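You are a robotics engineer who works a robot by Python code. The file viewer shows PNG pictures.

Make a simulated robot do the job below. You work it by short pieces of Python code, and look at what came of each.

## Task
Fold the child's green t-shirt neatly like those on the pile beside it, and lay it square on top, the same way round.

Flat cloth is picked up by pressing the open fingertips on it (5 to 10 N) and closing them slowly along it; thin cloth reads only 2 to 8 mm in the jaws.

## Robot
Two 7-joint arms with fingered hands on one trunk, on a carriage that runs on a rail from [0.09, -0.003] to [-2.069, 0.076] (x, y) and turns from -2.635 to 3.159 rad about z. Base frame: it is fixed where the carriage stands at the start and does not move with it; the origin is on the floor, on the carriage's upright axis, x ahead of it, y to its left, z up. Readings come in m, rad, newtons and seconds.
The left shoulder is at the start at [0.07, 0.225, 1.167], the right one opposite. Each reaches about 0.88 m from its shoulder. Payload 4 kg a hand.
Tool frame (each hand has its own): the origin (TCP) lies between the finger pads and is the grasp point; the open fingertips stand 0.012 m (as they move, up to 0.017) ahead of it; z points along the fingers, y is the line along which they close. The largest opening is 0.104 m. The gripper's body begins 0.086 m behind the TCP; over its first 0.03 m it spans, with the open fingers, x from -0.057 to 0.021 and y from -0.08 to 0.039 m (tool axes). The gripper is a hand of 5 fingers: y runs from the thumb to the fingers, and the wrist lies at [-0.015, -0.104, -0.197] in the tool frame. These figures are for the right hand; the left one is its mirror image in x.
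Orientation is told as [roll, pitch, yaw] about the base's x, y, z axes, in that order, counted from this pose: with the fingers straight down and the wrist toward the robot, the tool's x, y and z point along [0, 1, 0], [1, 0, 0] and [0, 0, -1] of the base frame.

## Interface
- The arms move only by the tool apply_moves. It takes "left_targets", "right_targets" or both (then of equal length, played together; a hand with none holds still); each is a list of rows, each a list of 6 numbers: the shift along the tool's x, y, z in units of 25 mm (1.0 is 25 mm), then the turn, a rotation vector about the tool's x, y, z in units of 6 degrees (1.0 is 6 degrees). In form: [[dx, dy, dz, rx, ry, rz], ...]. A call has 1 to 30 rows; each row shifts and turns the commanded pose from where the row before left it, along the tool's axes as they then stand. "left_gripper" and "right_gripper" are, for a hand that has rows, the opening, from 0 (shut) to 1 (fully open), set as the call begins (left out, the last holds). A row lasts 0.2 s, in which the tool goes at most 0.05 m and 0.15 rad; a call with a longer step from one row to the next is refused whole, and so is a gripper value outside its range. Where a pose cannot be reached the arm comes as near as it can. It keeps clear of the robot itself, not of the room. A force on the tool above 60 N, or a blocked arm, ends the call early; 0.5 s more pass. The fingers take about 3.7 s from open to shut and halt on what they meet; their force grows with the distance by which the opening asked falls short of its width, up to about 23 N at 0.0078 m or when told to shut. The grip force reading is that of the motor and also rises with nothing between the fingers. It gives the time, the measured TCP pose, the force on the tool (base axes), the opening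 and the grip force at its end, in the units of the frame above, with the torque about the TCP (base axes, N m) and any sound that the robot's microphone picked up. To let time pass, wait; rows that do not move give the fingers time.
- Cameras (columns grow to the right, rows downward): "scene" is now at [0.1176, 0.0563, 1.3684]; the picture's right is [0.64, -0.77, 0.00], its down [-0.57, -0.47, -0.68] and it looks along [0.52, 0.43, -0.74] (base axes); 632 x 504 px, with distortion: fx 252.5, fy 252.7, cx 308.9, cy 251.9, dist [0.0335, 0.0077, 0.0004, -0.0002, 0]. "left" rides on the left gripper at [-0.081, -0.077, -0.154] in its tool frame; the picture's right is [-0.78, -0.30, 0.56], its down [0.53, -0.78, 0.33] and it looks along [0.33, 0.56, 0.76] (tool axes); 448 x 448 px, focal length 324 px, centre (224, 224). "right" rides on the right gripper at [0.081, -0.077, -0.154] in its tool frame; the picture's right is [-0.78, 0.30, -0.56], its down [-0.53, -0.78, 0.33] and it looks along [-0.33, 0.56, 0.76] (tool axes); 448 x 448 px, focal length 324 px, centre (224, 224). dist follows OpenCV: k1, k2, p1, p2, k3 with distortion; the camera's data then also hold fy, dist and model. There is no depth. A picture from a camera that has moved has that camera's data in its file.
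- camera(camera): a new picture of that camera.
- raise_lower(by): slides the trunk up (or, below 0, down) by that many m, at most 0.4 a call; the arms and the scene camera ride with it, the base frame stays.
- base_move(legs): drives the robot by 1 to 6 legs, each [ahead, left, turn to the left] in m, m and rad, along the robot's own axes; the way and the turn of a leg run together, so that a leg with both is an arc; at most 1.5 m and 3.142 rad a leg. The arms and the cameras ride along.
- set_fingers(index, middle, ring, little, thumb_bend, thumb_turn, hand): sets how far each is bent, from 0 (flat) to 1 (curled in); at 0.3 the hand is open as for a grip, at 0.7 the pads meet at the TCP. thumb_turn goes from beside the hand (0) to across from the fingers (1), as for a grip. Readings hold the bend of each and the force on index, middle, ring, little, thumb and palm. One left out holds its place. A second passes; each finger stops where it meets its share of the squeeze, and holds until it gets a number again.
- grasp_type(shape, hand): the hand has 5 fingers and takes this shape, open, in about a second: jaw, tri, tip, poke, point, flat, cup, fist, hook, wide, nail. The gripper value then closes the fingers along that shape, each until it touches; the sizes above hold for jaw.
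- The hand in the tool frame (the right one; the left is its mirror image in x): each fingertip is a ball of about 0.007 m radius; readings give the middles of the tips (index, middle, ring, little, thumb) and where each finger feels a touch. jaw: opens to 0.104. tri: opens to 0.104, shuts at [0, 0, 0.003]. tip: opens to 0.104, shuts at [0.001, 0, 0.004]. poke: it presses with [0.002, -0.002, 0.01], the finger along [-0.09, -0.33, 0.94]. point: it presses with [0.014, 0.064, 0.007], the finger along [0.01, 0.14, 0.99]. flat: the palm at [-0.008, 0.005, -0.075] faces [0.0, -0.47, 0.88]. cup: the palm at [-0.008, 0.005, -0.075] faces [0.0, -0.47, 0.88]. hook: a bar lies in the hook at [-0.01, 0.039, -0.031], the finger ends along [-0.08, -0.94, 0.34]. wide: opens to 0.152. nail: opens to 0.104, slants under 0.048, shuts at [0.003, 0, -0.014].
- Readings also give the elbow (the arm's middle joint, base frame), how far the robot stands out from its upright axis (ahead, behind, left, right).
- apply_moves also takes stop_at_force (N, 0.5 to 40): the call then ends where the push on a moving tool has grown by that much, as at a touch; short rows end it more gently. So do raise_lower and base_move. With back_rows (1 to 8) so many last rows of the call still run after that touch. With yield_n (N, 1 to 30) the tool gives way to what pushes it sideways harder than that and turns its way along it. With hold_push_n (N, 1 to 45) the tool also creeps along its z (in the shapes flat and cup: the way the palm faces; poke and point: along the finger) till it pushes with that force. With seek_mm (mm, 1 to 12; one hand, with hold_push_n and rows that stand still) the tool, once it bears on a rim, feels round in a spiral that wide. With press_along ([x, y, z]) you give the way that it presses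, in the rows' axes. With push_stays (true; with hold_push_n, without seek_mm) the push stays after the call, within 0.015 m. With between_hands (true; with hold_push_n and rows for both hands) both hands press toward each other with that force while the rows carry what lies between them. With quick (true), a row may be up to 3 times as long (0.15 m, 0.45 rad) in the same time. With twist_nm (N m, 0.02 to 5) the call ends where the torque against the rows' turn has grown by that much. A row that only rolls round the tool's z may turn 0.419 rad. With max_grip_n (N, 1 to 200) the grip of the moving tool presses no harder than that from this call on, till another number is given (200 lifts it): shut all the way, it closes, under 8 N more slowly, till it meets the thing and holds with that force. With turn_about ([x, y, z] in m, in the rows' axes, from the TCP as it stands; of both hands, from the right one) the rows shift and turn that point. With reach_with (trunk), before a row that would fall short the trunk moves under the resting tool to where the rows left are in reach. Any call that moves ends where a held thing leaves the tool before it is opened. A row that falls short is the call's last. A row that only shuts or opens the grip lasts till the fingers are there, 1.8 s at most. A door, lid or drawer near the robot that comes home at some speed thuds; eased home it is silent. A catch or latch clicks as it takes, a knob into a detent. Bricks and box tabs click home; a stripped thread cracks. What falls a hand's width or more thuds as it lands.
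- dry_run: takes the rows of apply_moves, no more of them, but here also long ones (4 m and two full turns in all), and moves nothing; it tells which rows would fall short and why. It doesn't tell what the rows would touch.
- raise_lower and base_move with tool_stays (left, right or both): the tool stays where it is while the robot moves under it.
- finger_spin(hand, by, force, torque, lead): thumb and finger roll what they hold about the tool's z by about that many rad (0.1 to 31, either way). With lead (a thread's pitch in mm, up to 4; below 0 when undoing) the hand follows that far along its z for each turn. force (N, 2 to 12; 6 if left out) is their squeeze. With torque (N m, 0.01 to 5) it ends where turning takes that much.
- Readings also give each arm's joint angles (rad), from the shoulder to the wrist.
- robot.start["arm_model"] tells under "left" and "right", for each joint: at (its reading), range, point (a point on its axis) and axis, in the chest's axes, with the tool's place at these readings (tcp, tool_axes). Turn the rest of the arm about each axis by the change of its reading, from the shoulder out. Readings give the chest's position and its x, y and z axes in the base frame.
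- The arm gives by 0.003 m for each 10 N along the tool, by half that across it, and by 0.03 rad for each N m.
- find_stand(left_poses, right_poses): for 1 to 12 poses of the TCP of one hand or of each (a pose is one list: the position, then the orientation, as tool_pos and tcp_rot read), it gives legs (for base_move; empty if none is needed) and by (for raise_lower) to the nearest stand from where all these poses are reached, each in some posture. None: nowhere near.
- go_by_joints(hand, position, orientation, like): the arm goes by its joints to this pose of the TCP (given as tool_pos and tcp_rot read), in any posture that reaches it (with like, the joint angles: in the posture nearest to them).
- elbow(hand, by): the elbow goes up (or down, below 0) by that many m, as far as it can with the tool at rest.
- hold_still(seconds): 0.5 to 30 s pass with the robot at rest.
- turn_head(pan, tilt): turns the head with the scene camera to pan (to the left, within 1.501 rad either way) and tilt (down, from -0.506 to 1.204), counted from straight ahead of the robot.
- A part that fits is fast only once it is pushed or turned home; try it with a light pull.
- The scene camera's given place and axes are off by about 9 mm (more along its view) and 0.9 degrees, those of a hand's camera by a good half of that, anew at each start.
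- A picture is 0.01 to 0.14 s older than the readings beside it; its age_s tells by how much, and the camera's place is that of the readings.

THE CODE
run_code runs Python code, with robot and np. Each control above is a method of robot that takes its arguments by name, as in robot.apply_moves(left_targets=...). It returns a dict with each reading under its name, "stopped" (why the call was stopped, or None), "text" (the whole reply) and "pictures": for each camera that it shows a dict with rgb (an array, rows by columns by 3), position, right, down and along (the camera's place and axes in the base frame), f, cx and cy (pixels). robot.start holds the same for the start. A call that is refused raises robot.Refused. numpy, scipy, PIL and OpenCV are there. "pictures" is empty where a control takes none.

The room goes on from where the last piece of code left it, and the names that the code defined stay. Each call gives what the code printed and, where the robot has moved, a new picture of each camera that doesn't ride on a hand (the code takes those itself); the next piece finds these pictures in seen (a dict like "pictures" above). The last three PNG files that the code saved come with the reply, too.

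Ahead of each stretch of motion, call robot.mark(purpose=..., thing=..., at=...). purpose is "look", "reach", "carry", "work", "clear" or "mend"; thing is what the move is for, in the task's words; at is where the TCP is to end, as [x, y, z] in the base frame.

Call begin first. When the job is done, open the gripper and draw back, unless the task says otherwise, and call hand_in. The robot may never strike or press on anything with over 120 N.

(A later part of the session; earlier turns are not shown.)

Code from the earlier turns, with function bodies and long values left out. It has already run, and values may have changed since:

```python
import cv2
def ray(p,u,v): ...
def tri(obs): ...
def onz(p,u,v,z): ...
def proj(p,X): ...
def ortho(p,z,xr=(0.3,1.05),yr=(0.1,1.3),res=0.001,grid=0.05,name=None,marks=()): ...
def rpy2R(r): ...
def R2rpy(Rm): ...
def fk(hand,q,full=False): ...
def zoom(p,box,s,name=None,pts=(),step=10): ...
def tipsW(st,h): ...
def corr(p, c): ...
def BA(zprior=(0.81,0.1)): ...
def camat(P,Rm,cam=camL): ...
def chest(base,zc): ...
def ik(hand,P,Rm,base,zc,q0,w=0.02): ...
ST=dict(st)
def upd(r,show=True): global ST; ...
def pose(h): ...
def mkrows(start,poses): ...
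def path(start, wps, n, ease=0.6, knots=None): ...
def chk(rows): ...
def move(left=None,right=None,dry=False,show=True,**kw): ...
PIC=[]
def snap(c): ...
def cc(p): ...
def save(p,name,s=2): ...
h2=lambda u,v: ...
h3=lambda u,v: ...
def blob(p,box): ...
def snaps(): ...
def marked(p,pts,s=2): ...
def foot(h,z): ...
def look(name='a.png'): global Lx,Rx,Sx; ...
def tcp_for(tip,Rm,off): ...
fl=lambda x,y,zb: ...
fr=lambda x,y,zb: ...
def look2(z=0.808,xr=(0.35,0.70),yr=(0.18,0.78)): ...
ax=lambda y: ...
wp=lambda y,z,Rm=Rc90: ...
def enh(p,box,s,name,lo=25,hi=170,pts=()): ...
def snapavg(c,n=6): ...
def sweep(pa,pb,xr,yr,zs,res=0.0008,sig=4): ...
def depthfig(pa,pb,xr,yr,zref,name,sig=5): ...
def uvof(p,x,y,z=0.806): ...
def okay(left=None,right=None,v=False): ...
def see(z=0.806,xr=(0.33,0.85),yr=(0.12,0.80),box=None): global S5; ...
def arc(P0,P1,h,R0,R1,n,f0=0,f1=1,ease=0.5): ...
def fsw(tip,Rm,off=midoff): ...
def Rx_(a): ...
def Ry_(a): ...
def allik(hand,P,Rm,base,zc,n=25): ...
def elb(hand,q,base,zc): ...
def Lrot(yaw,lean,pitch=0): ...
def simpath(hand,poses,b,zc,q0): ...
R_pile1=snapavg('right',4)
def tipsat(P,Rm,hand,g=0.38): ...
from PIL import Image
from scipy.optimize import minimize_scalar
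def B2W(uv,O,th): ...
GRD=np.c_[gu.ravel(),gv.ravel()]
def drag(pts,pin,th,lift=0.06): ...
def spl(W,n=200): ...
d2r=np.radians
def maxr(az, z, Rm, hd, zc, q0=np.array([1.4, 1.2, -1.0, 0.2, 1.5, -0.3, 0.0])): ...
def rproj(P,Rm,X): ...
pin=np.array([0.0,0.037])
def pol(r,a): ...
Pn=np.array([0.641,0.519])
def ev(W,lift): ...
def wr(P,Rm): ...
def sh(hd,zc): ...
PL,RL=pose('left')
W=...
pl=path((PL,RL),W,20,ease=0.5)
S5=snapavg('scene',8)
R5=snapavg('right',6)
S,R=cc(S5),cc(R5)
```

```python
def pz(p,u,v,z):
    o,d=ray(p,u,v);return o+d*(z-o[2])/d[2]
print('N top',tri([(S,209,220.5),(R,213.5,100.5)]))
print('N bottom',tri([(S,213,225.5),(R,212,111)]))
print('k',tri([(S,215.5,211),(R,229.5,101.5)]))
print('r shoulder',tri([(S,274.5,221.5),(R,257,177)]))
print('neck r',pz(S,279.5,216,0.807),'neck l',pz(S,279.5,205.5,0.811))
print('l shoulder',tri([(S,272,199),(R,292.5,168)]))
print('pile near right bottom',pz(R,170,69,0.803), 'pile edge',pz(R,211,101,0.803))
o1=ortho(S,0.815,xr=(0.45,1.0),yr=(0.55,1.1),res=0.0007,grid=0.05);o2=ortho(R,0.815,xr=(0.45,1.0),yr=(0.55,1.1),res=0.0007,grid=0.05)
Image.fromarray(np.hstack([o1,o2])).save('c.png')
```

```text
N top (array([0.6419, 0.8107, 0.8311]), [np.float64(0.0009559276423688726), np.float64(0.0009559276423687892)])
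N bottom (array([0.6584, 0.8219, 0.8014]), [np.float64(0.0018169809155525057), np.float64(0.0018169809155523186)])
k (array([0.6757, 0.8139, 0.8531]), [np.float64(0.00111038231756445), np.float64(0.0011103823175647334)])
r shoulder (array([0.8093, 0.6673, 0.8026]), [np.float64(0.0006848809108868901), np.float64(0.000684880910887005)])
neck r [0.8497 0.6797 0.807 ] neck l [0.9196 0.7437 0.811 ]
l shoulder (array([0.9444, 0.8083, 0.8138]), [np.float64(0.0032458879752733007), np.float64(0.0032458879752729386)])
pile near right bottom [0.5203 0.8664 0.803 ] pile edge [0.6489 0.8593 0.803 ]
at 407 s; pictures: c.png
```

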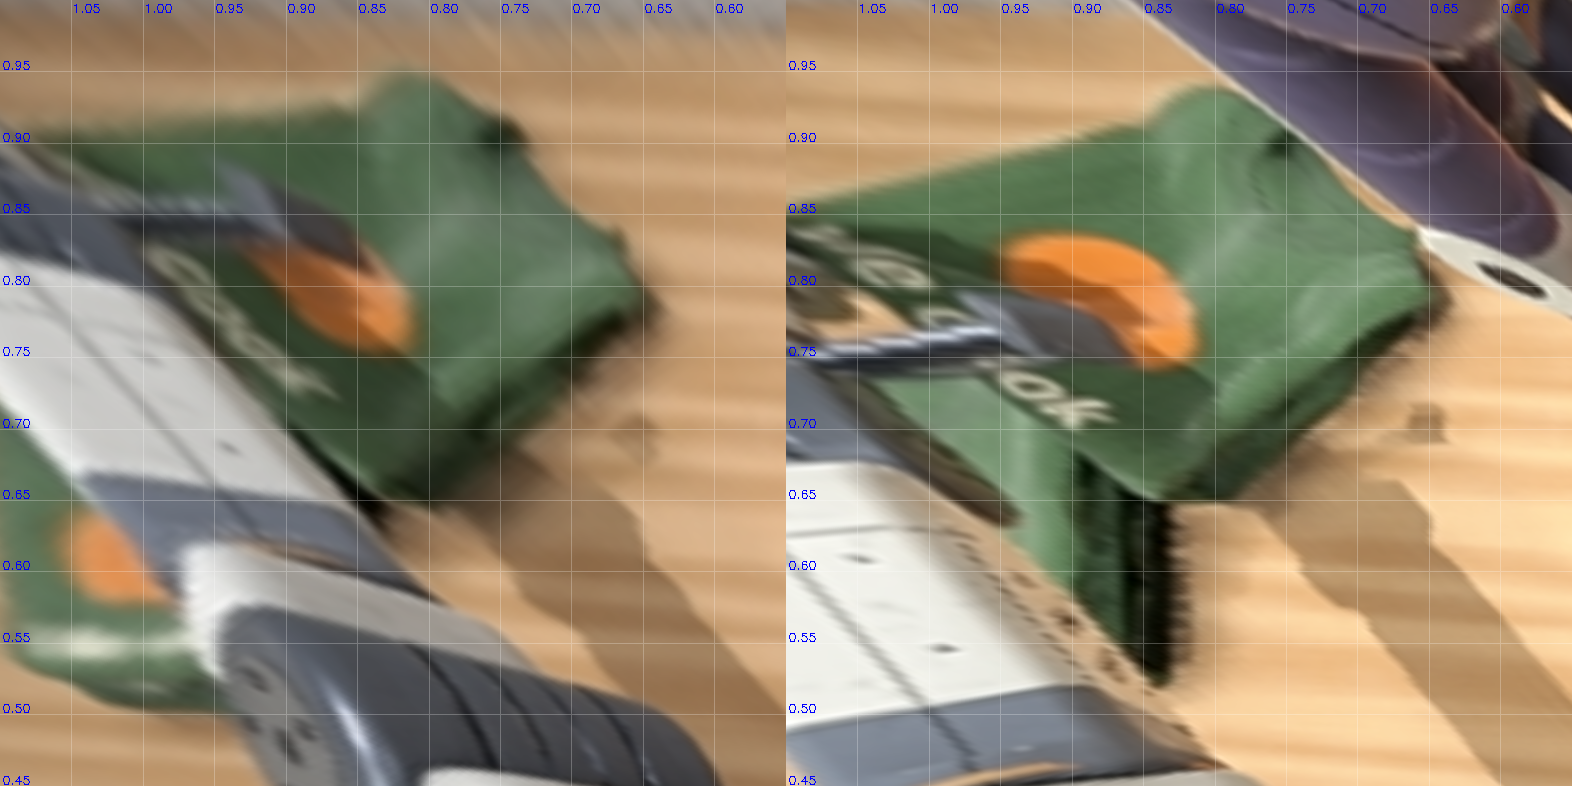

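```python
def drag2(pts,pin,th,tau,lift=0.09):
    w=(np.linalg.norm(GRD-pin,axis=1)>lift)*1.0;w/=w.sum();out=[th]
    for a,b in zip(pts[:-1],pts[1:]):
        r=B2W(GRD-pin,np.zeros(2),th);d=b-a
        f=lambda om:(w*np.linalg.norm(d+om*np.c_[-r[:,1],r[:,0]],axis=1)).sum()-tau*om
        th+=minimize_scalar(f,bounds=(-0.1,0.1),method='bounded').x;out.append(th)
    return np.array(out)
p3=np.array([[0.80,0.672]]+[p[0][:2] for p in path((PL,RL),W,100)])
p2=spl([Pn,(0.725,0.59),(0.80,0.672)],60)
p4=spl([pol(1.099,53.5),pol(1.102,57),pol(1.102,61),pol(1.095,64.5),pol(1.08,66.8)],80)
for tau in (0,0.02,0.04,0.06):
    print(tau,np.degrees(drag2(p2,pin,d2r(-103),tau)[-1]).round(1),np.degrees(drag2(p3,pin,d2r(-103),tau)[-1]).round(1),np.degrees(drag2(p4,pin,d2r(-44),tau)[::10]).round(0),np.degrees(drag2(p4,pin,d2r(-44),tau)[-1]).round(1))
print(p4[-1])
PL,RL=pose('left')
W=[(np.r_[pol(1.102,57),0.900],Lrot(d2r(58),d2r(14),d2r(-47))),
   (np.r_[pol(1.103,60.5),0.905],Lrot(d2r(68),d2r(10),d2r(-48)))]
pl=path((PL,RL),W,14,ease=0.5)
print(chk(mkrows((PL,RL),pl)),np.round([np.linalg.norm(wr(*p)-sh(-0.146,0.982)) for p in pl],3),pl[-1][0],wr(*pl[-1]))
print(okay(left=pl))
```

```text
0 -112.5 -59.5 [-44. -40. -36. -32. -28. -24. -20. -15.] -10.4
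0.02 -106.5 -52.8 [-44. -38. -33. -28. -24. -19. -15.  -9.] -3.8
0.04 -100.3 -45.4 [-44. -37. -30. -24. -19. -14.  -8.  -2.] 3.3
0.06 -93.6 -36.9 [-44. -35. -27. -20. -13.  -7.  -1.   5.] 11.3
[0.515  0.9897]
(np.float64(0.0124), np.float64(0.039)) [0.656 0.656 0.655 0.655 0.655 0.655 0.655 0.654 0.654 0.654 0.654 0.654 0.654 0.655] [0.6326 0.957  0.905 ] [0.5468 0.7587 0.9613]
True
at 407 s; pictures: scene
```

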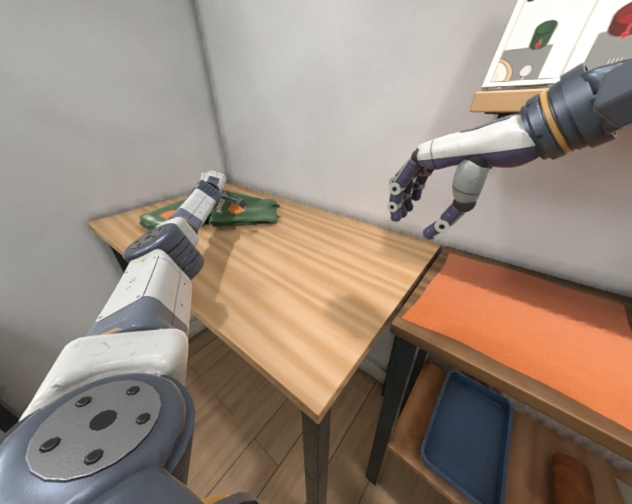

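```python
W=[(np.r_[pol(1.103,57),0.900],Lrot(d2r(59),d2r(14),d2r(-47))),
   (np.r_[pol(1.105,60.5),0.905],Lrot(d2r(70),d2r(10),d2r(-48)))]
pl=path((PL,RL),W,14,ease=0.5)
if okay(left=pl):
    robot.mark(purpose='carry',thing="green t-shirt",at=[float(x) for x in pl[-1][0]])
    r=move(left=pl)
    look();print(ST['left_elbow'])
    S5=snapavg('scene',8);R5=snapavg('right',6);S,R=cc(S5),cc(R5)
    enh(S5,(120,160,280,240),8,'b.png',lo=10,hi=190)
    enh(R5,(150,30,305,170),7,'c.png',lo=10,hi=200)
```

```text
t 410.6 stopped: None base [0.0902, 0.0004, -0.146] chest [0.0898, -0.0033, 0.9832]
  left [0.6339, 0.959, 0.9047] [0.257, -0.82, 1.03] F [0.4, -0.3, -0.8] w 0.0 g 22.9 ff [0.0, 0.0, 0.0, 0.0, 0.1, 0.0] q [1.208, 1.243, -0.679, 0.318, -0.211, -0.412, 1.058]
  right [0.5519, 0.1351, 1.0493] [0.003, -0.251, 1.44] F [-1.3, 0.7, 0.3] w 0.0319 g 0.1 ff [0.0, 0.1, 0.1, 0.0, 0.0, 0.0] q [1.6, -0.072, -0.852, 1.41, 1.576, -1.391, -0.098]
  >> left joints allow a turn about the tool's z of: [0.175, -0.175]
[0.355, 0.507, 0.955]
at 417 s; pictures: scene, a.png, b.png, c.png
```

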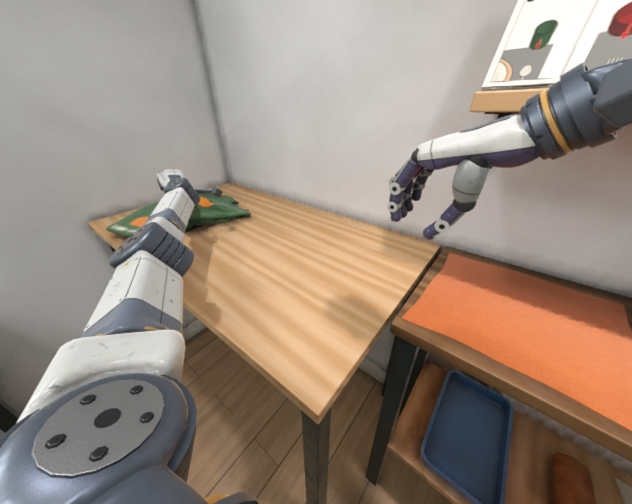

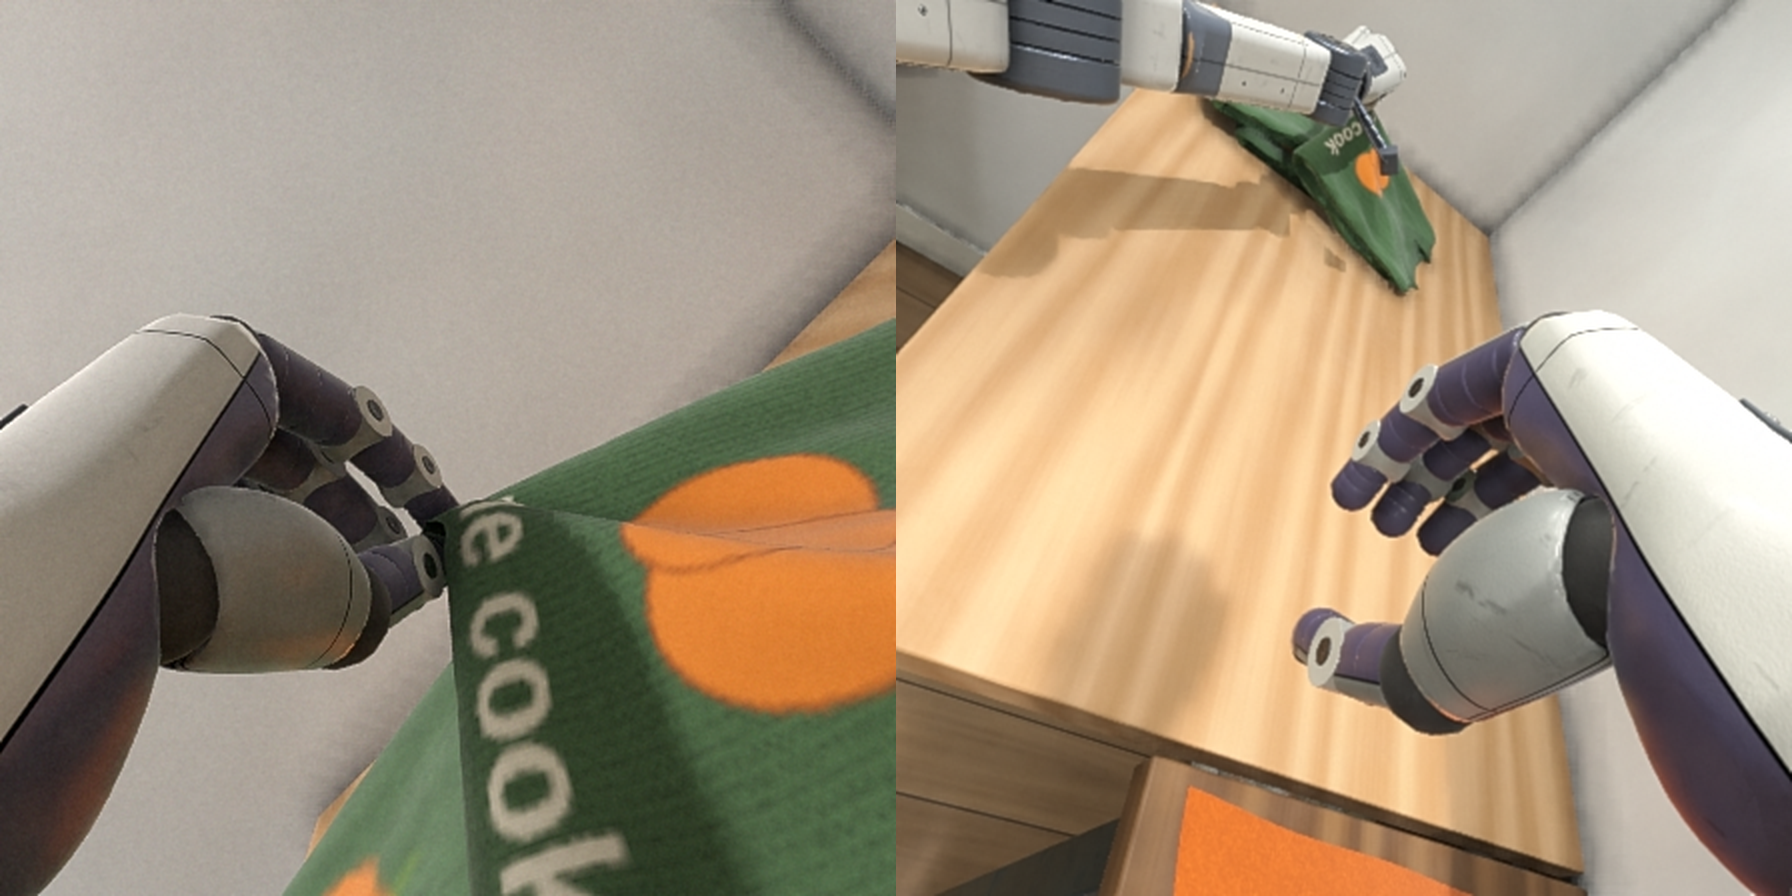

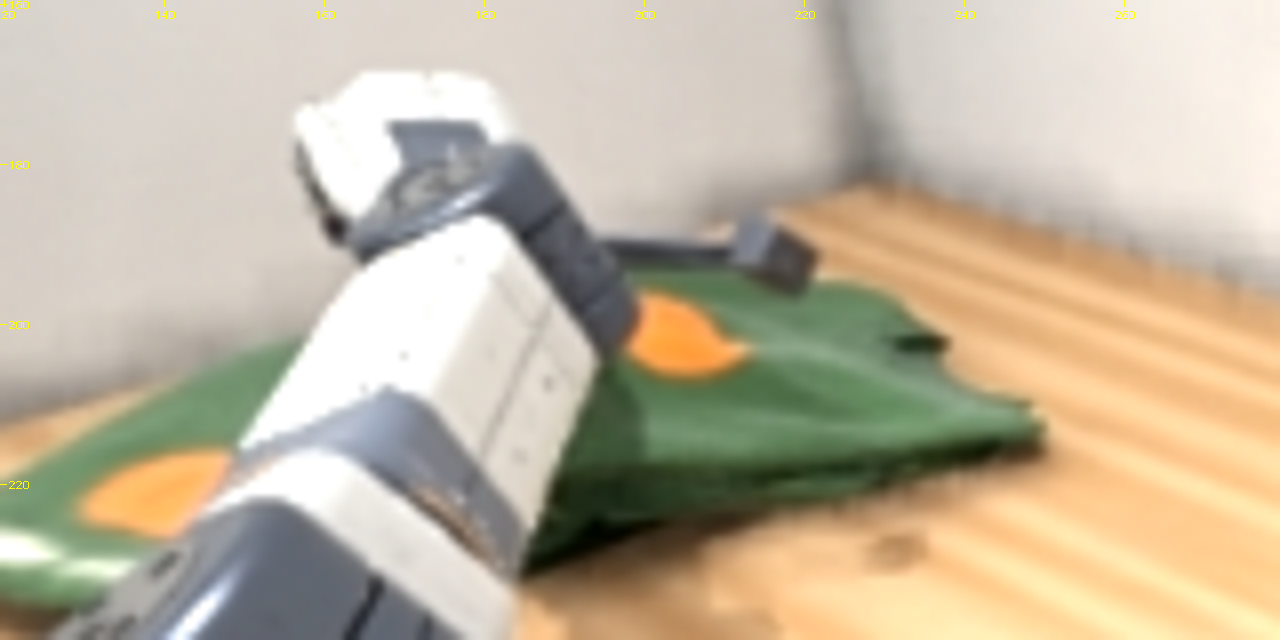

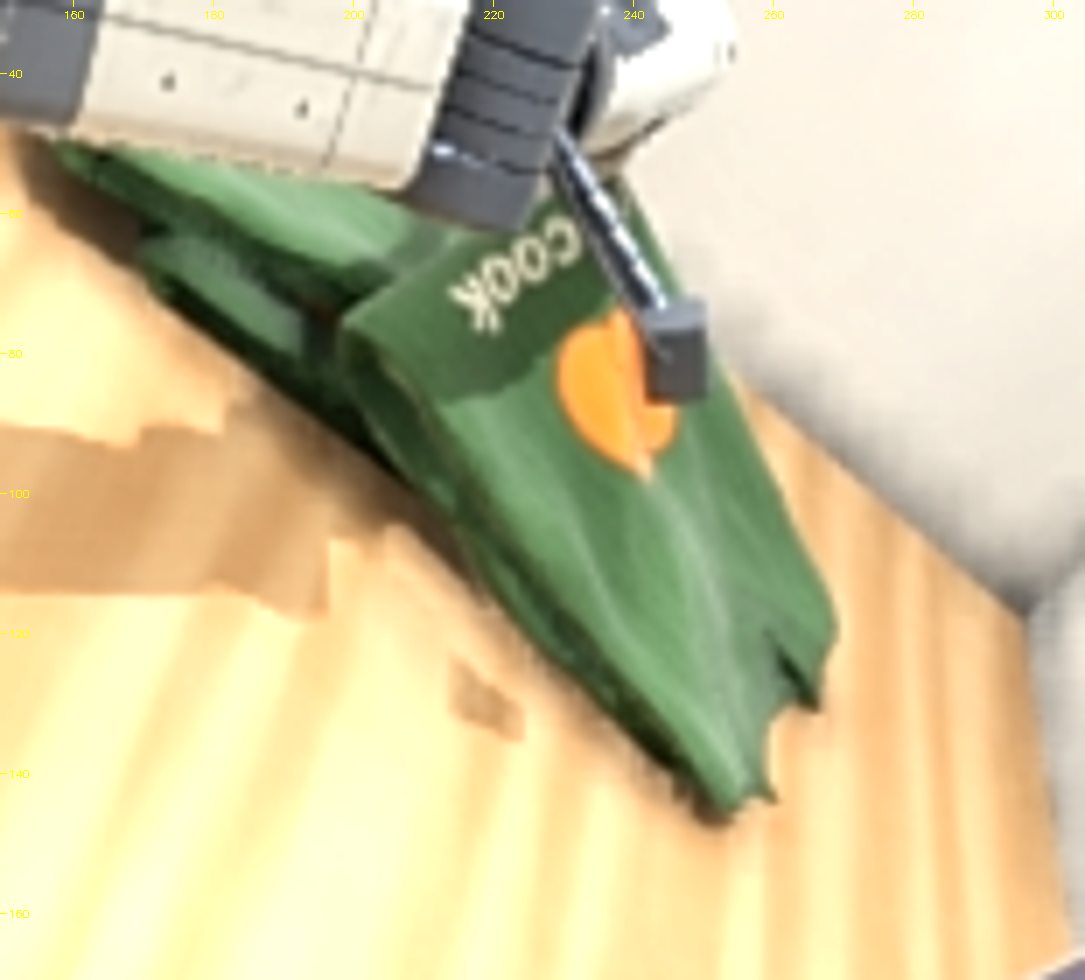

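```python
enh(S5,(85,160,265,255),7,'a.png',lo=10,hi=190)
enh(R5,(130,20,260,125),9,'b.png',lo=0,hi=150)
L5=snapavg('left',4);L=cc(L5)
enh(L5,(120,200,448,448),4,'c.png',lo=0,hi=170)
print(len(PIC),type(PIC[3]),type(R_pile1))
```

```text
242 <class 'dict'> <class 'dict'>
at 421 s; pictures: a.png, b.png, c.png
```

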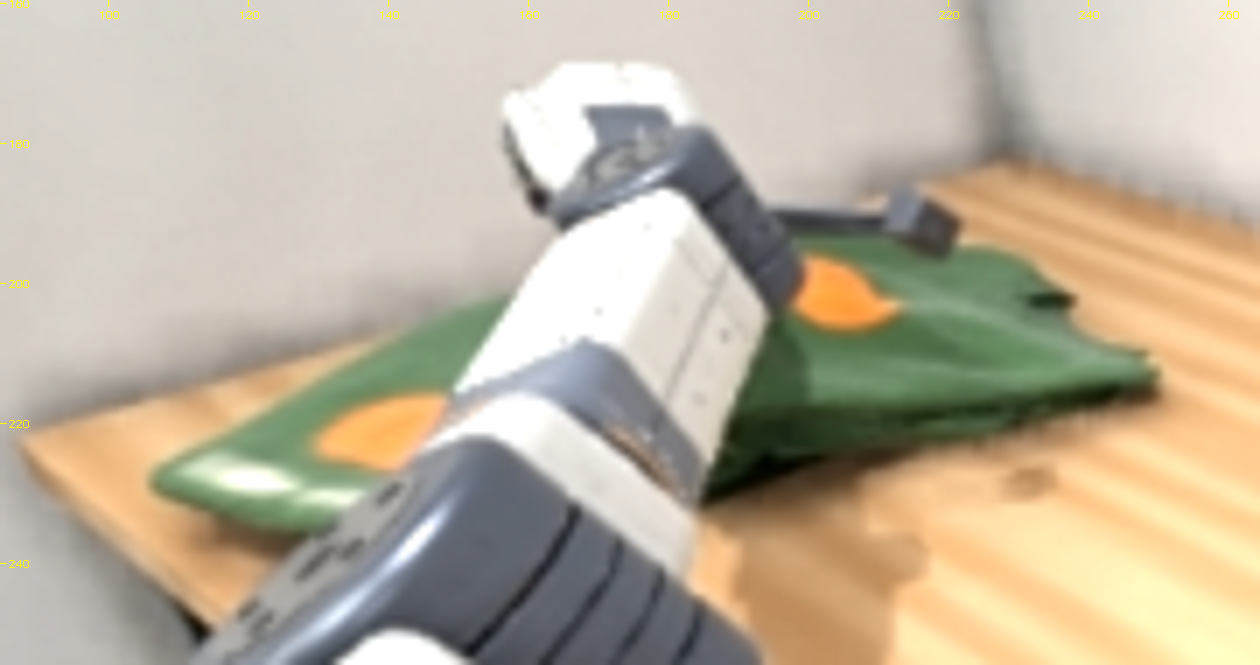

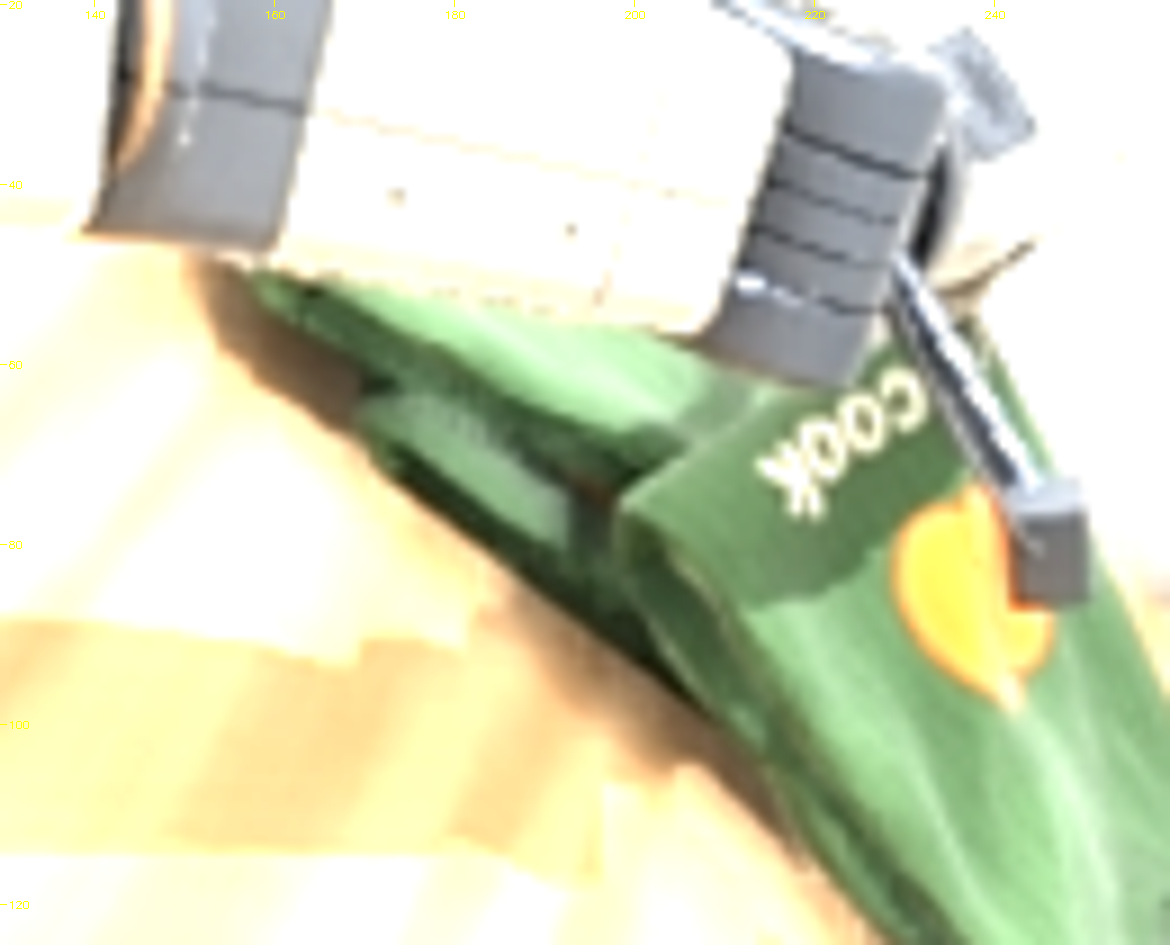

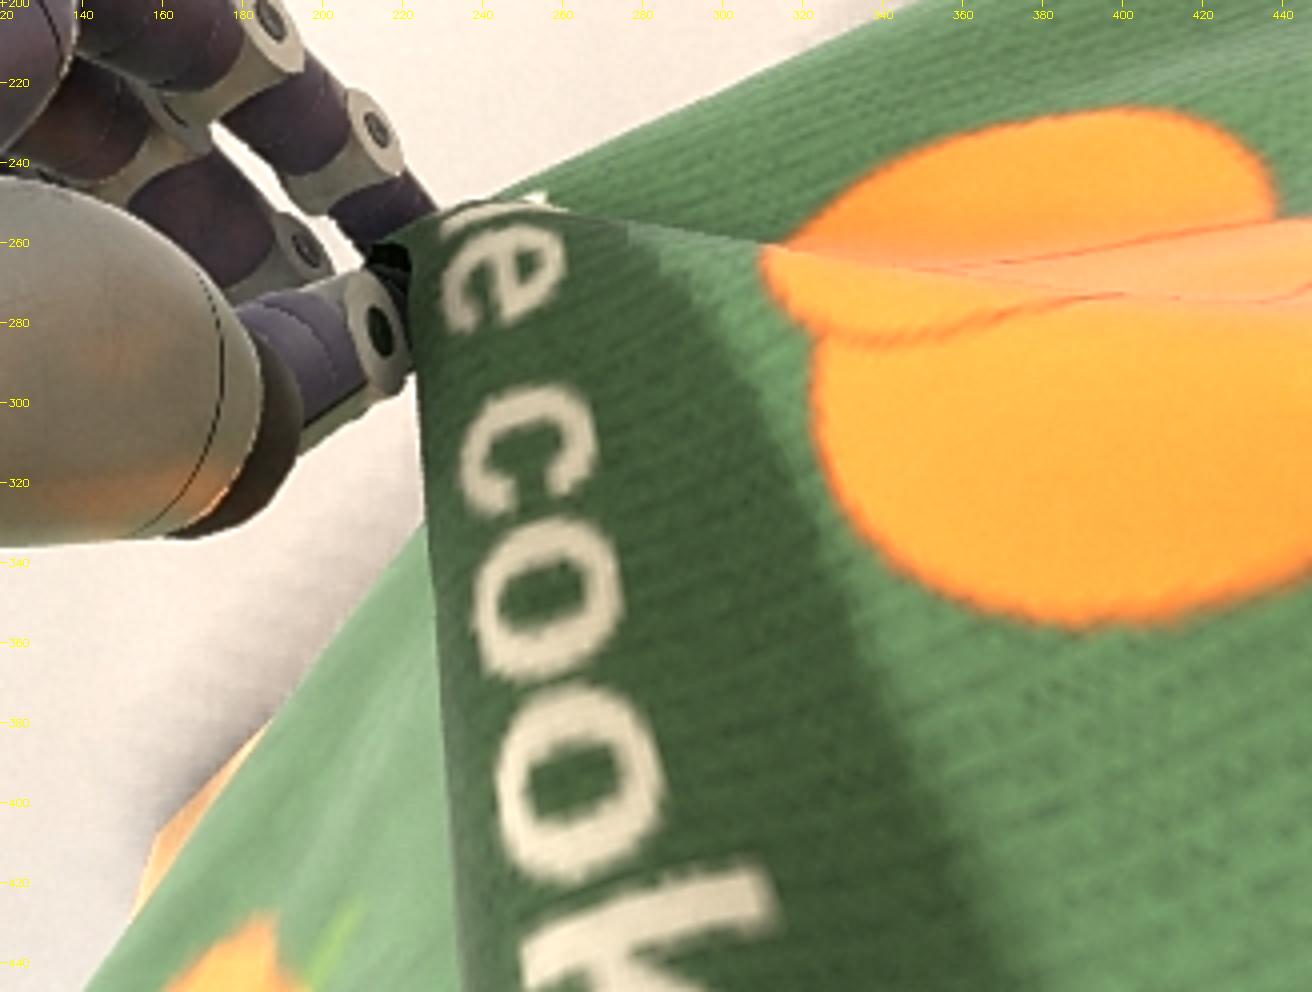

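```python
print([(i,p['cam'],np.round(p['position'],2).tolist()) for i,p in enumerate(PIC[:8])])
P3=cc(PIC[3]);RP=cc(R_pile1)
print(RP['cam'],RP['position'])
xr=(0.35,0.95);yr=(0.72,1.22)
o=[ortho(c,0.835,xr=xr,yr=yr,res=0.0009,grid=0.05) for c in (P3,RP,S,R,L)]
Image.fromarray(np.hstack(o[:2])).save('a.png');Image.fromarray(np.hstack(o[2:])).save('b.png')
Image.fromarray(np.hstack([cv2.resize(R_pile1['rgb'],(896,896),interpolation=cv2.INTER_CUBIC),cv2.resize(PIC[3]['rgb'],(896,896),interpolation=cv2.INTER_CUBIC)])).save('c.png')
```

```text
[(0, 'scene', [0.19, 0.08, 1.37]), (1, 'left', [0.35, 0.44, 1.21]), (2, 'right', [0.41, 0.24, 1.2]), (3, 'left', [0.46, 0.59, 1.16]), (4, 'scene', [0.19, 0.08, 1.37]), (5, 'scene', [0.19, 0.08, 1.37]), (6, 'left', [0.36, 0.52, 0.99]), (7, 'right', [0.45, 0.33, 0.99])]
right [0.51   0.5067 1.0241]
at 421 s; pictures: a.png, b.png, c.png
```

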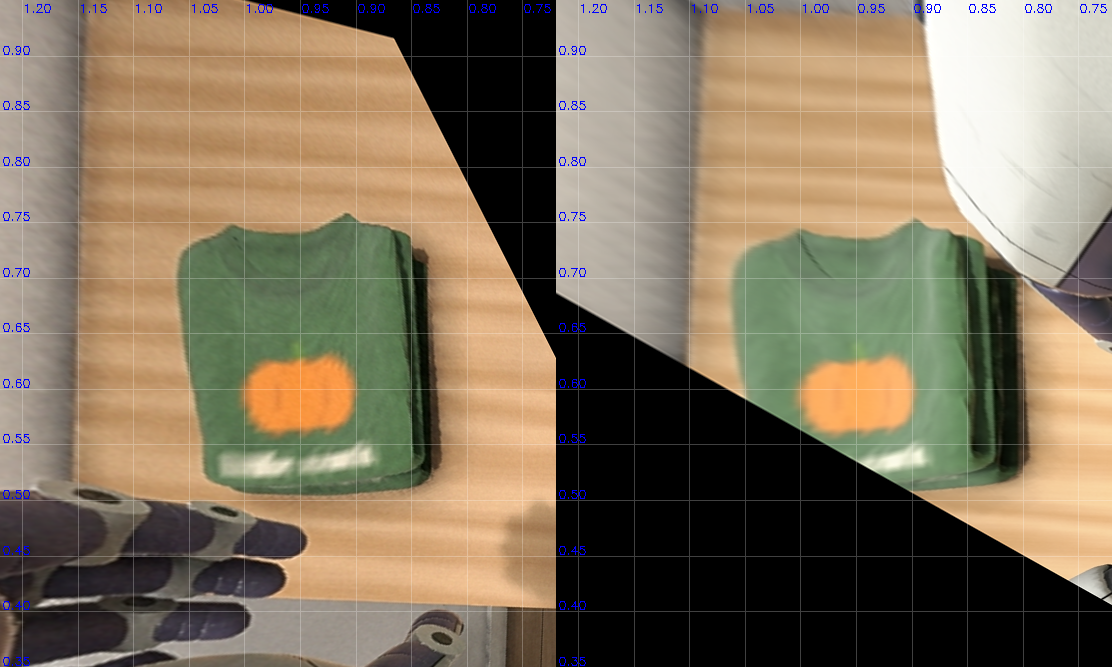

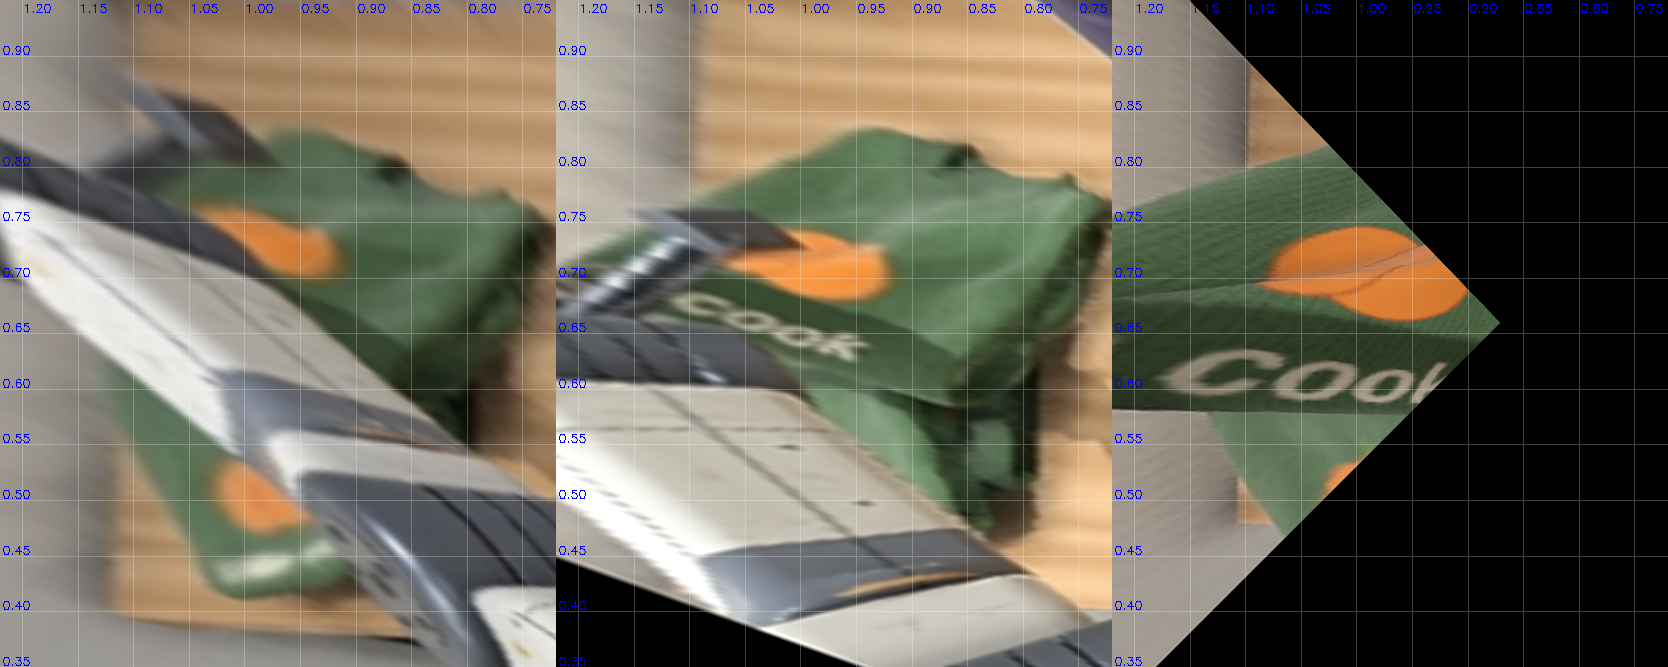

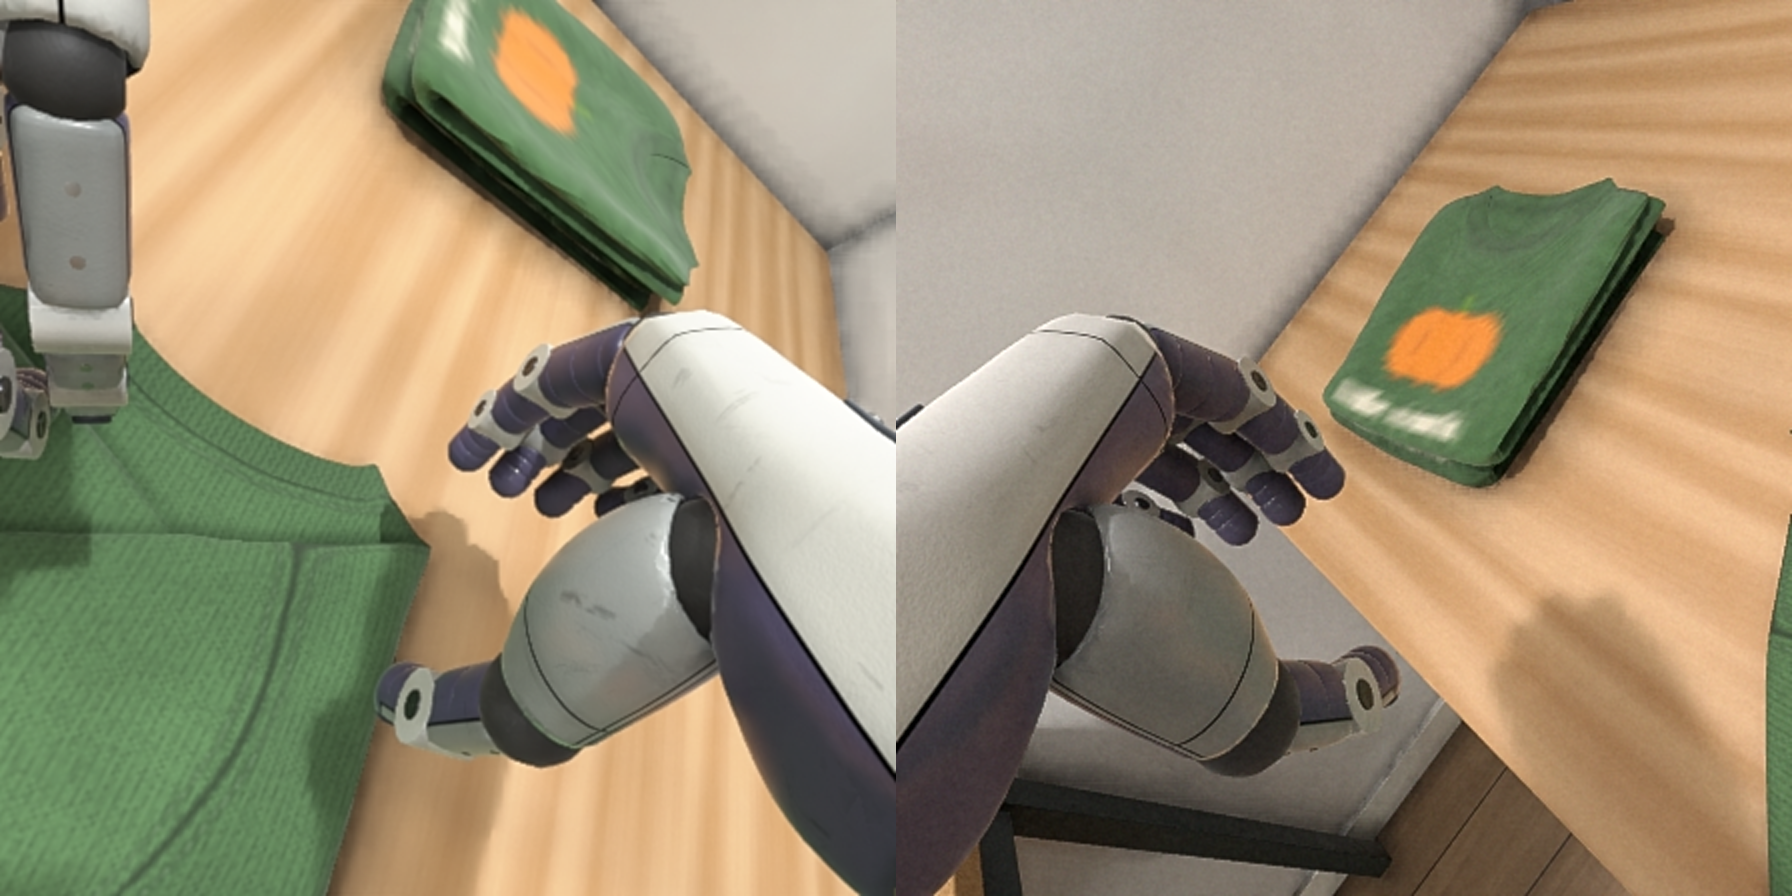

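```python
zs_=np.arange(0.80,0.86,0.001)
def enh2(p,box,s,lo=0,hi=200):
    enh(p,box,s,'tmp.png',lo=lo,hi=hi);return np.array(Image.open('tmp.png').convert('RGB'))
a=enh2(PIC[3],(200,75,400,255),6);Image.fromarray(a).save('a.png')
b=enh2(R_pile1,(180,0,360,165),6);Image.fromarray(b).save('b.png')
c=enh2(PIC[0],(0,0,632,504),2);Image.fromarray(c).save('c.png')
```

```text
at 421 s; pictures: b.png, tmp.png, c.png
```

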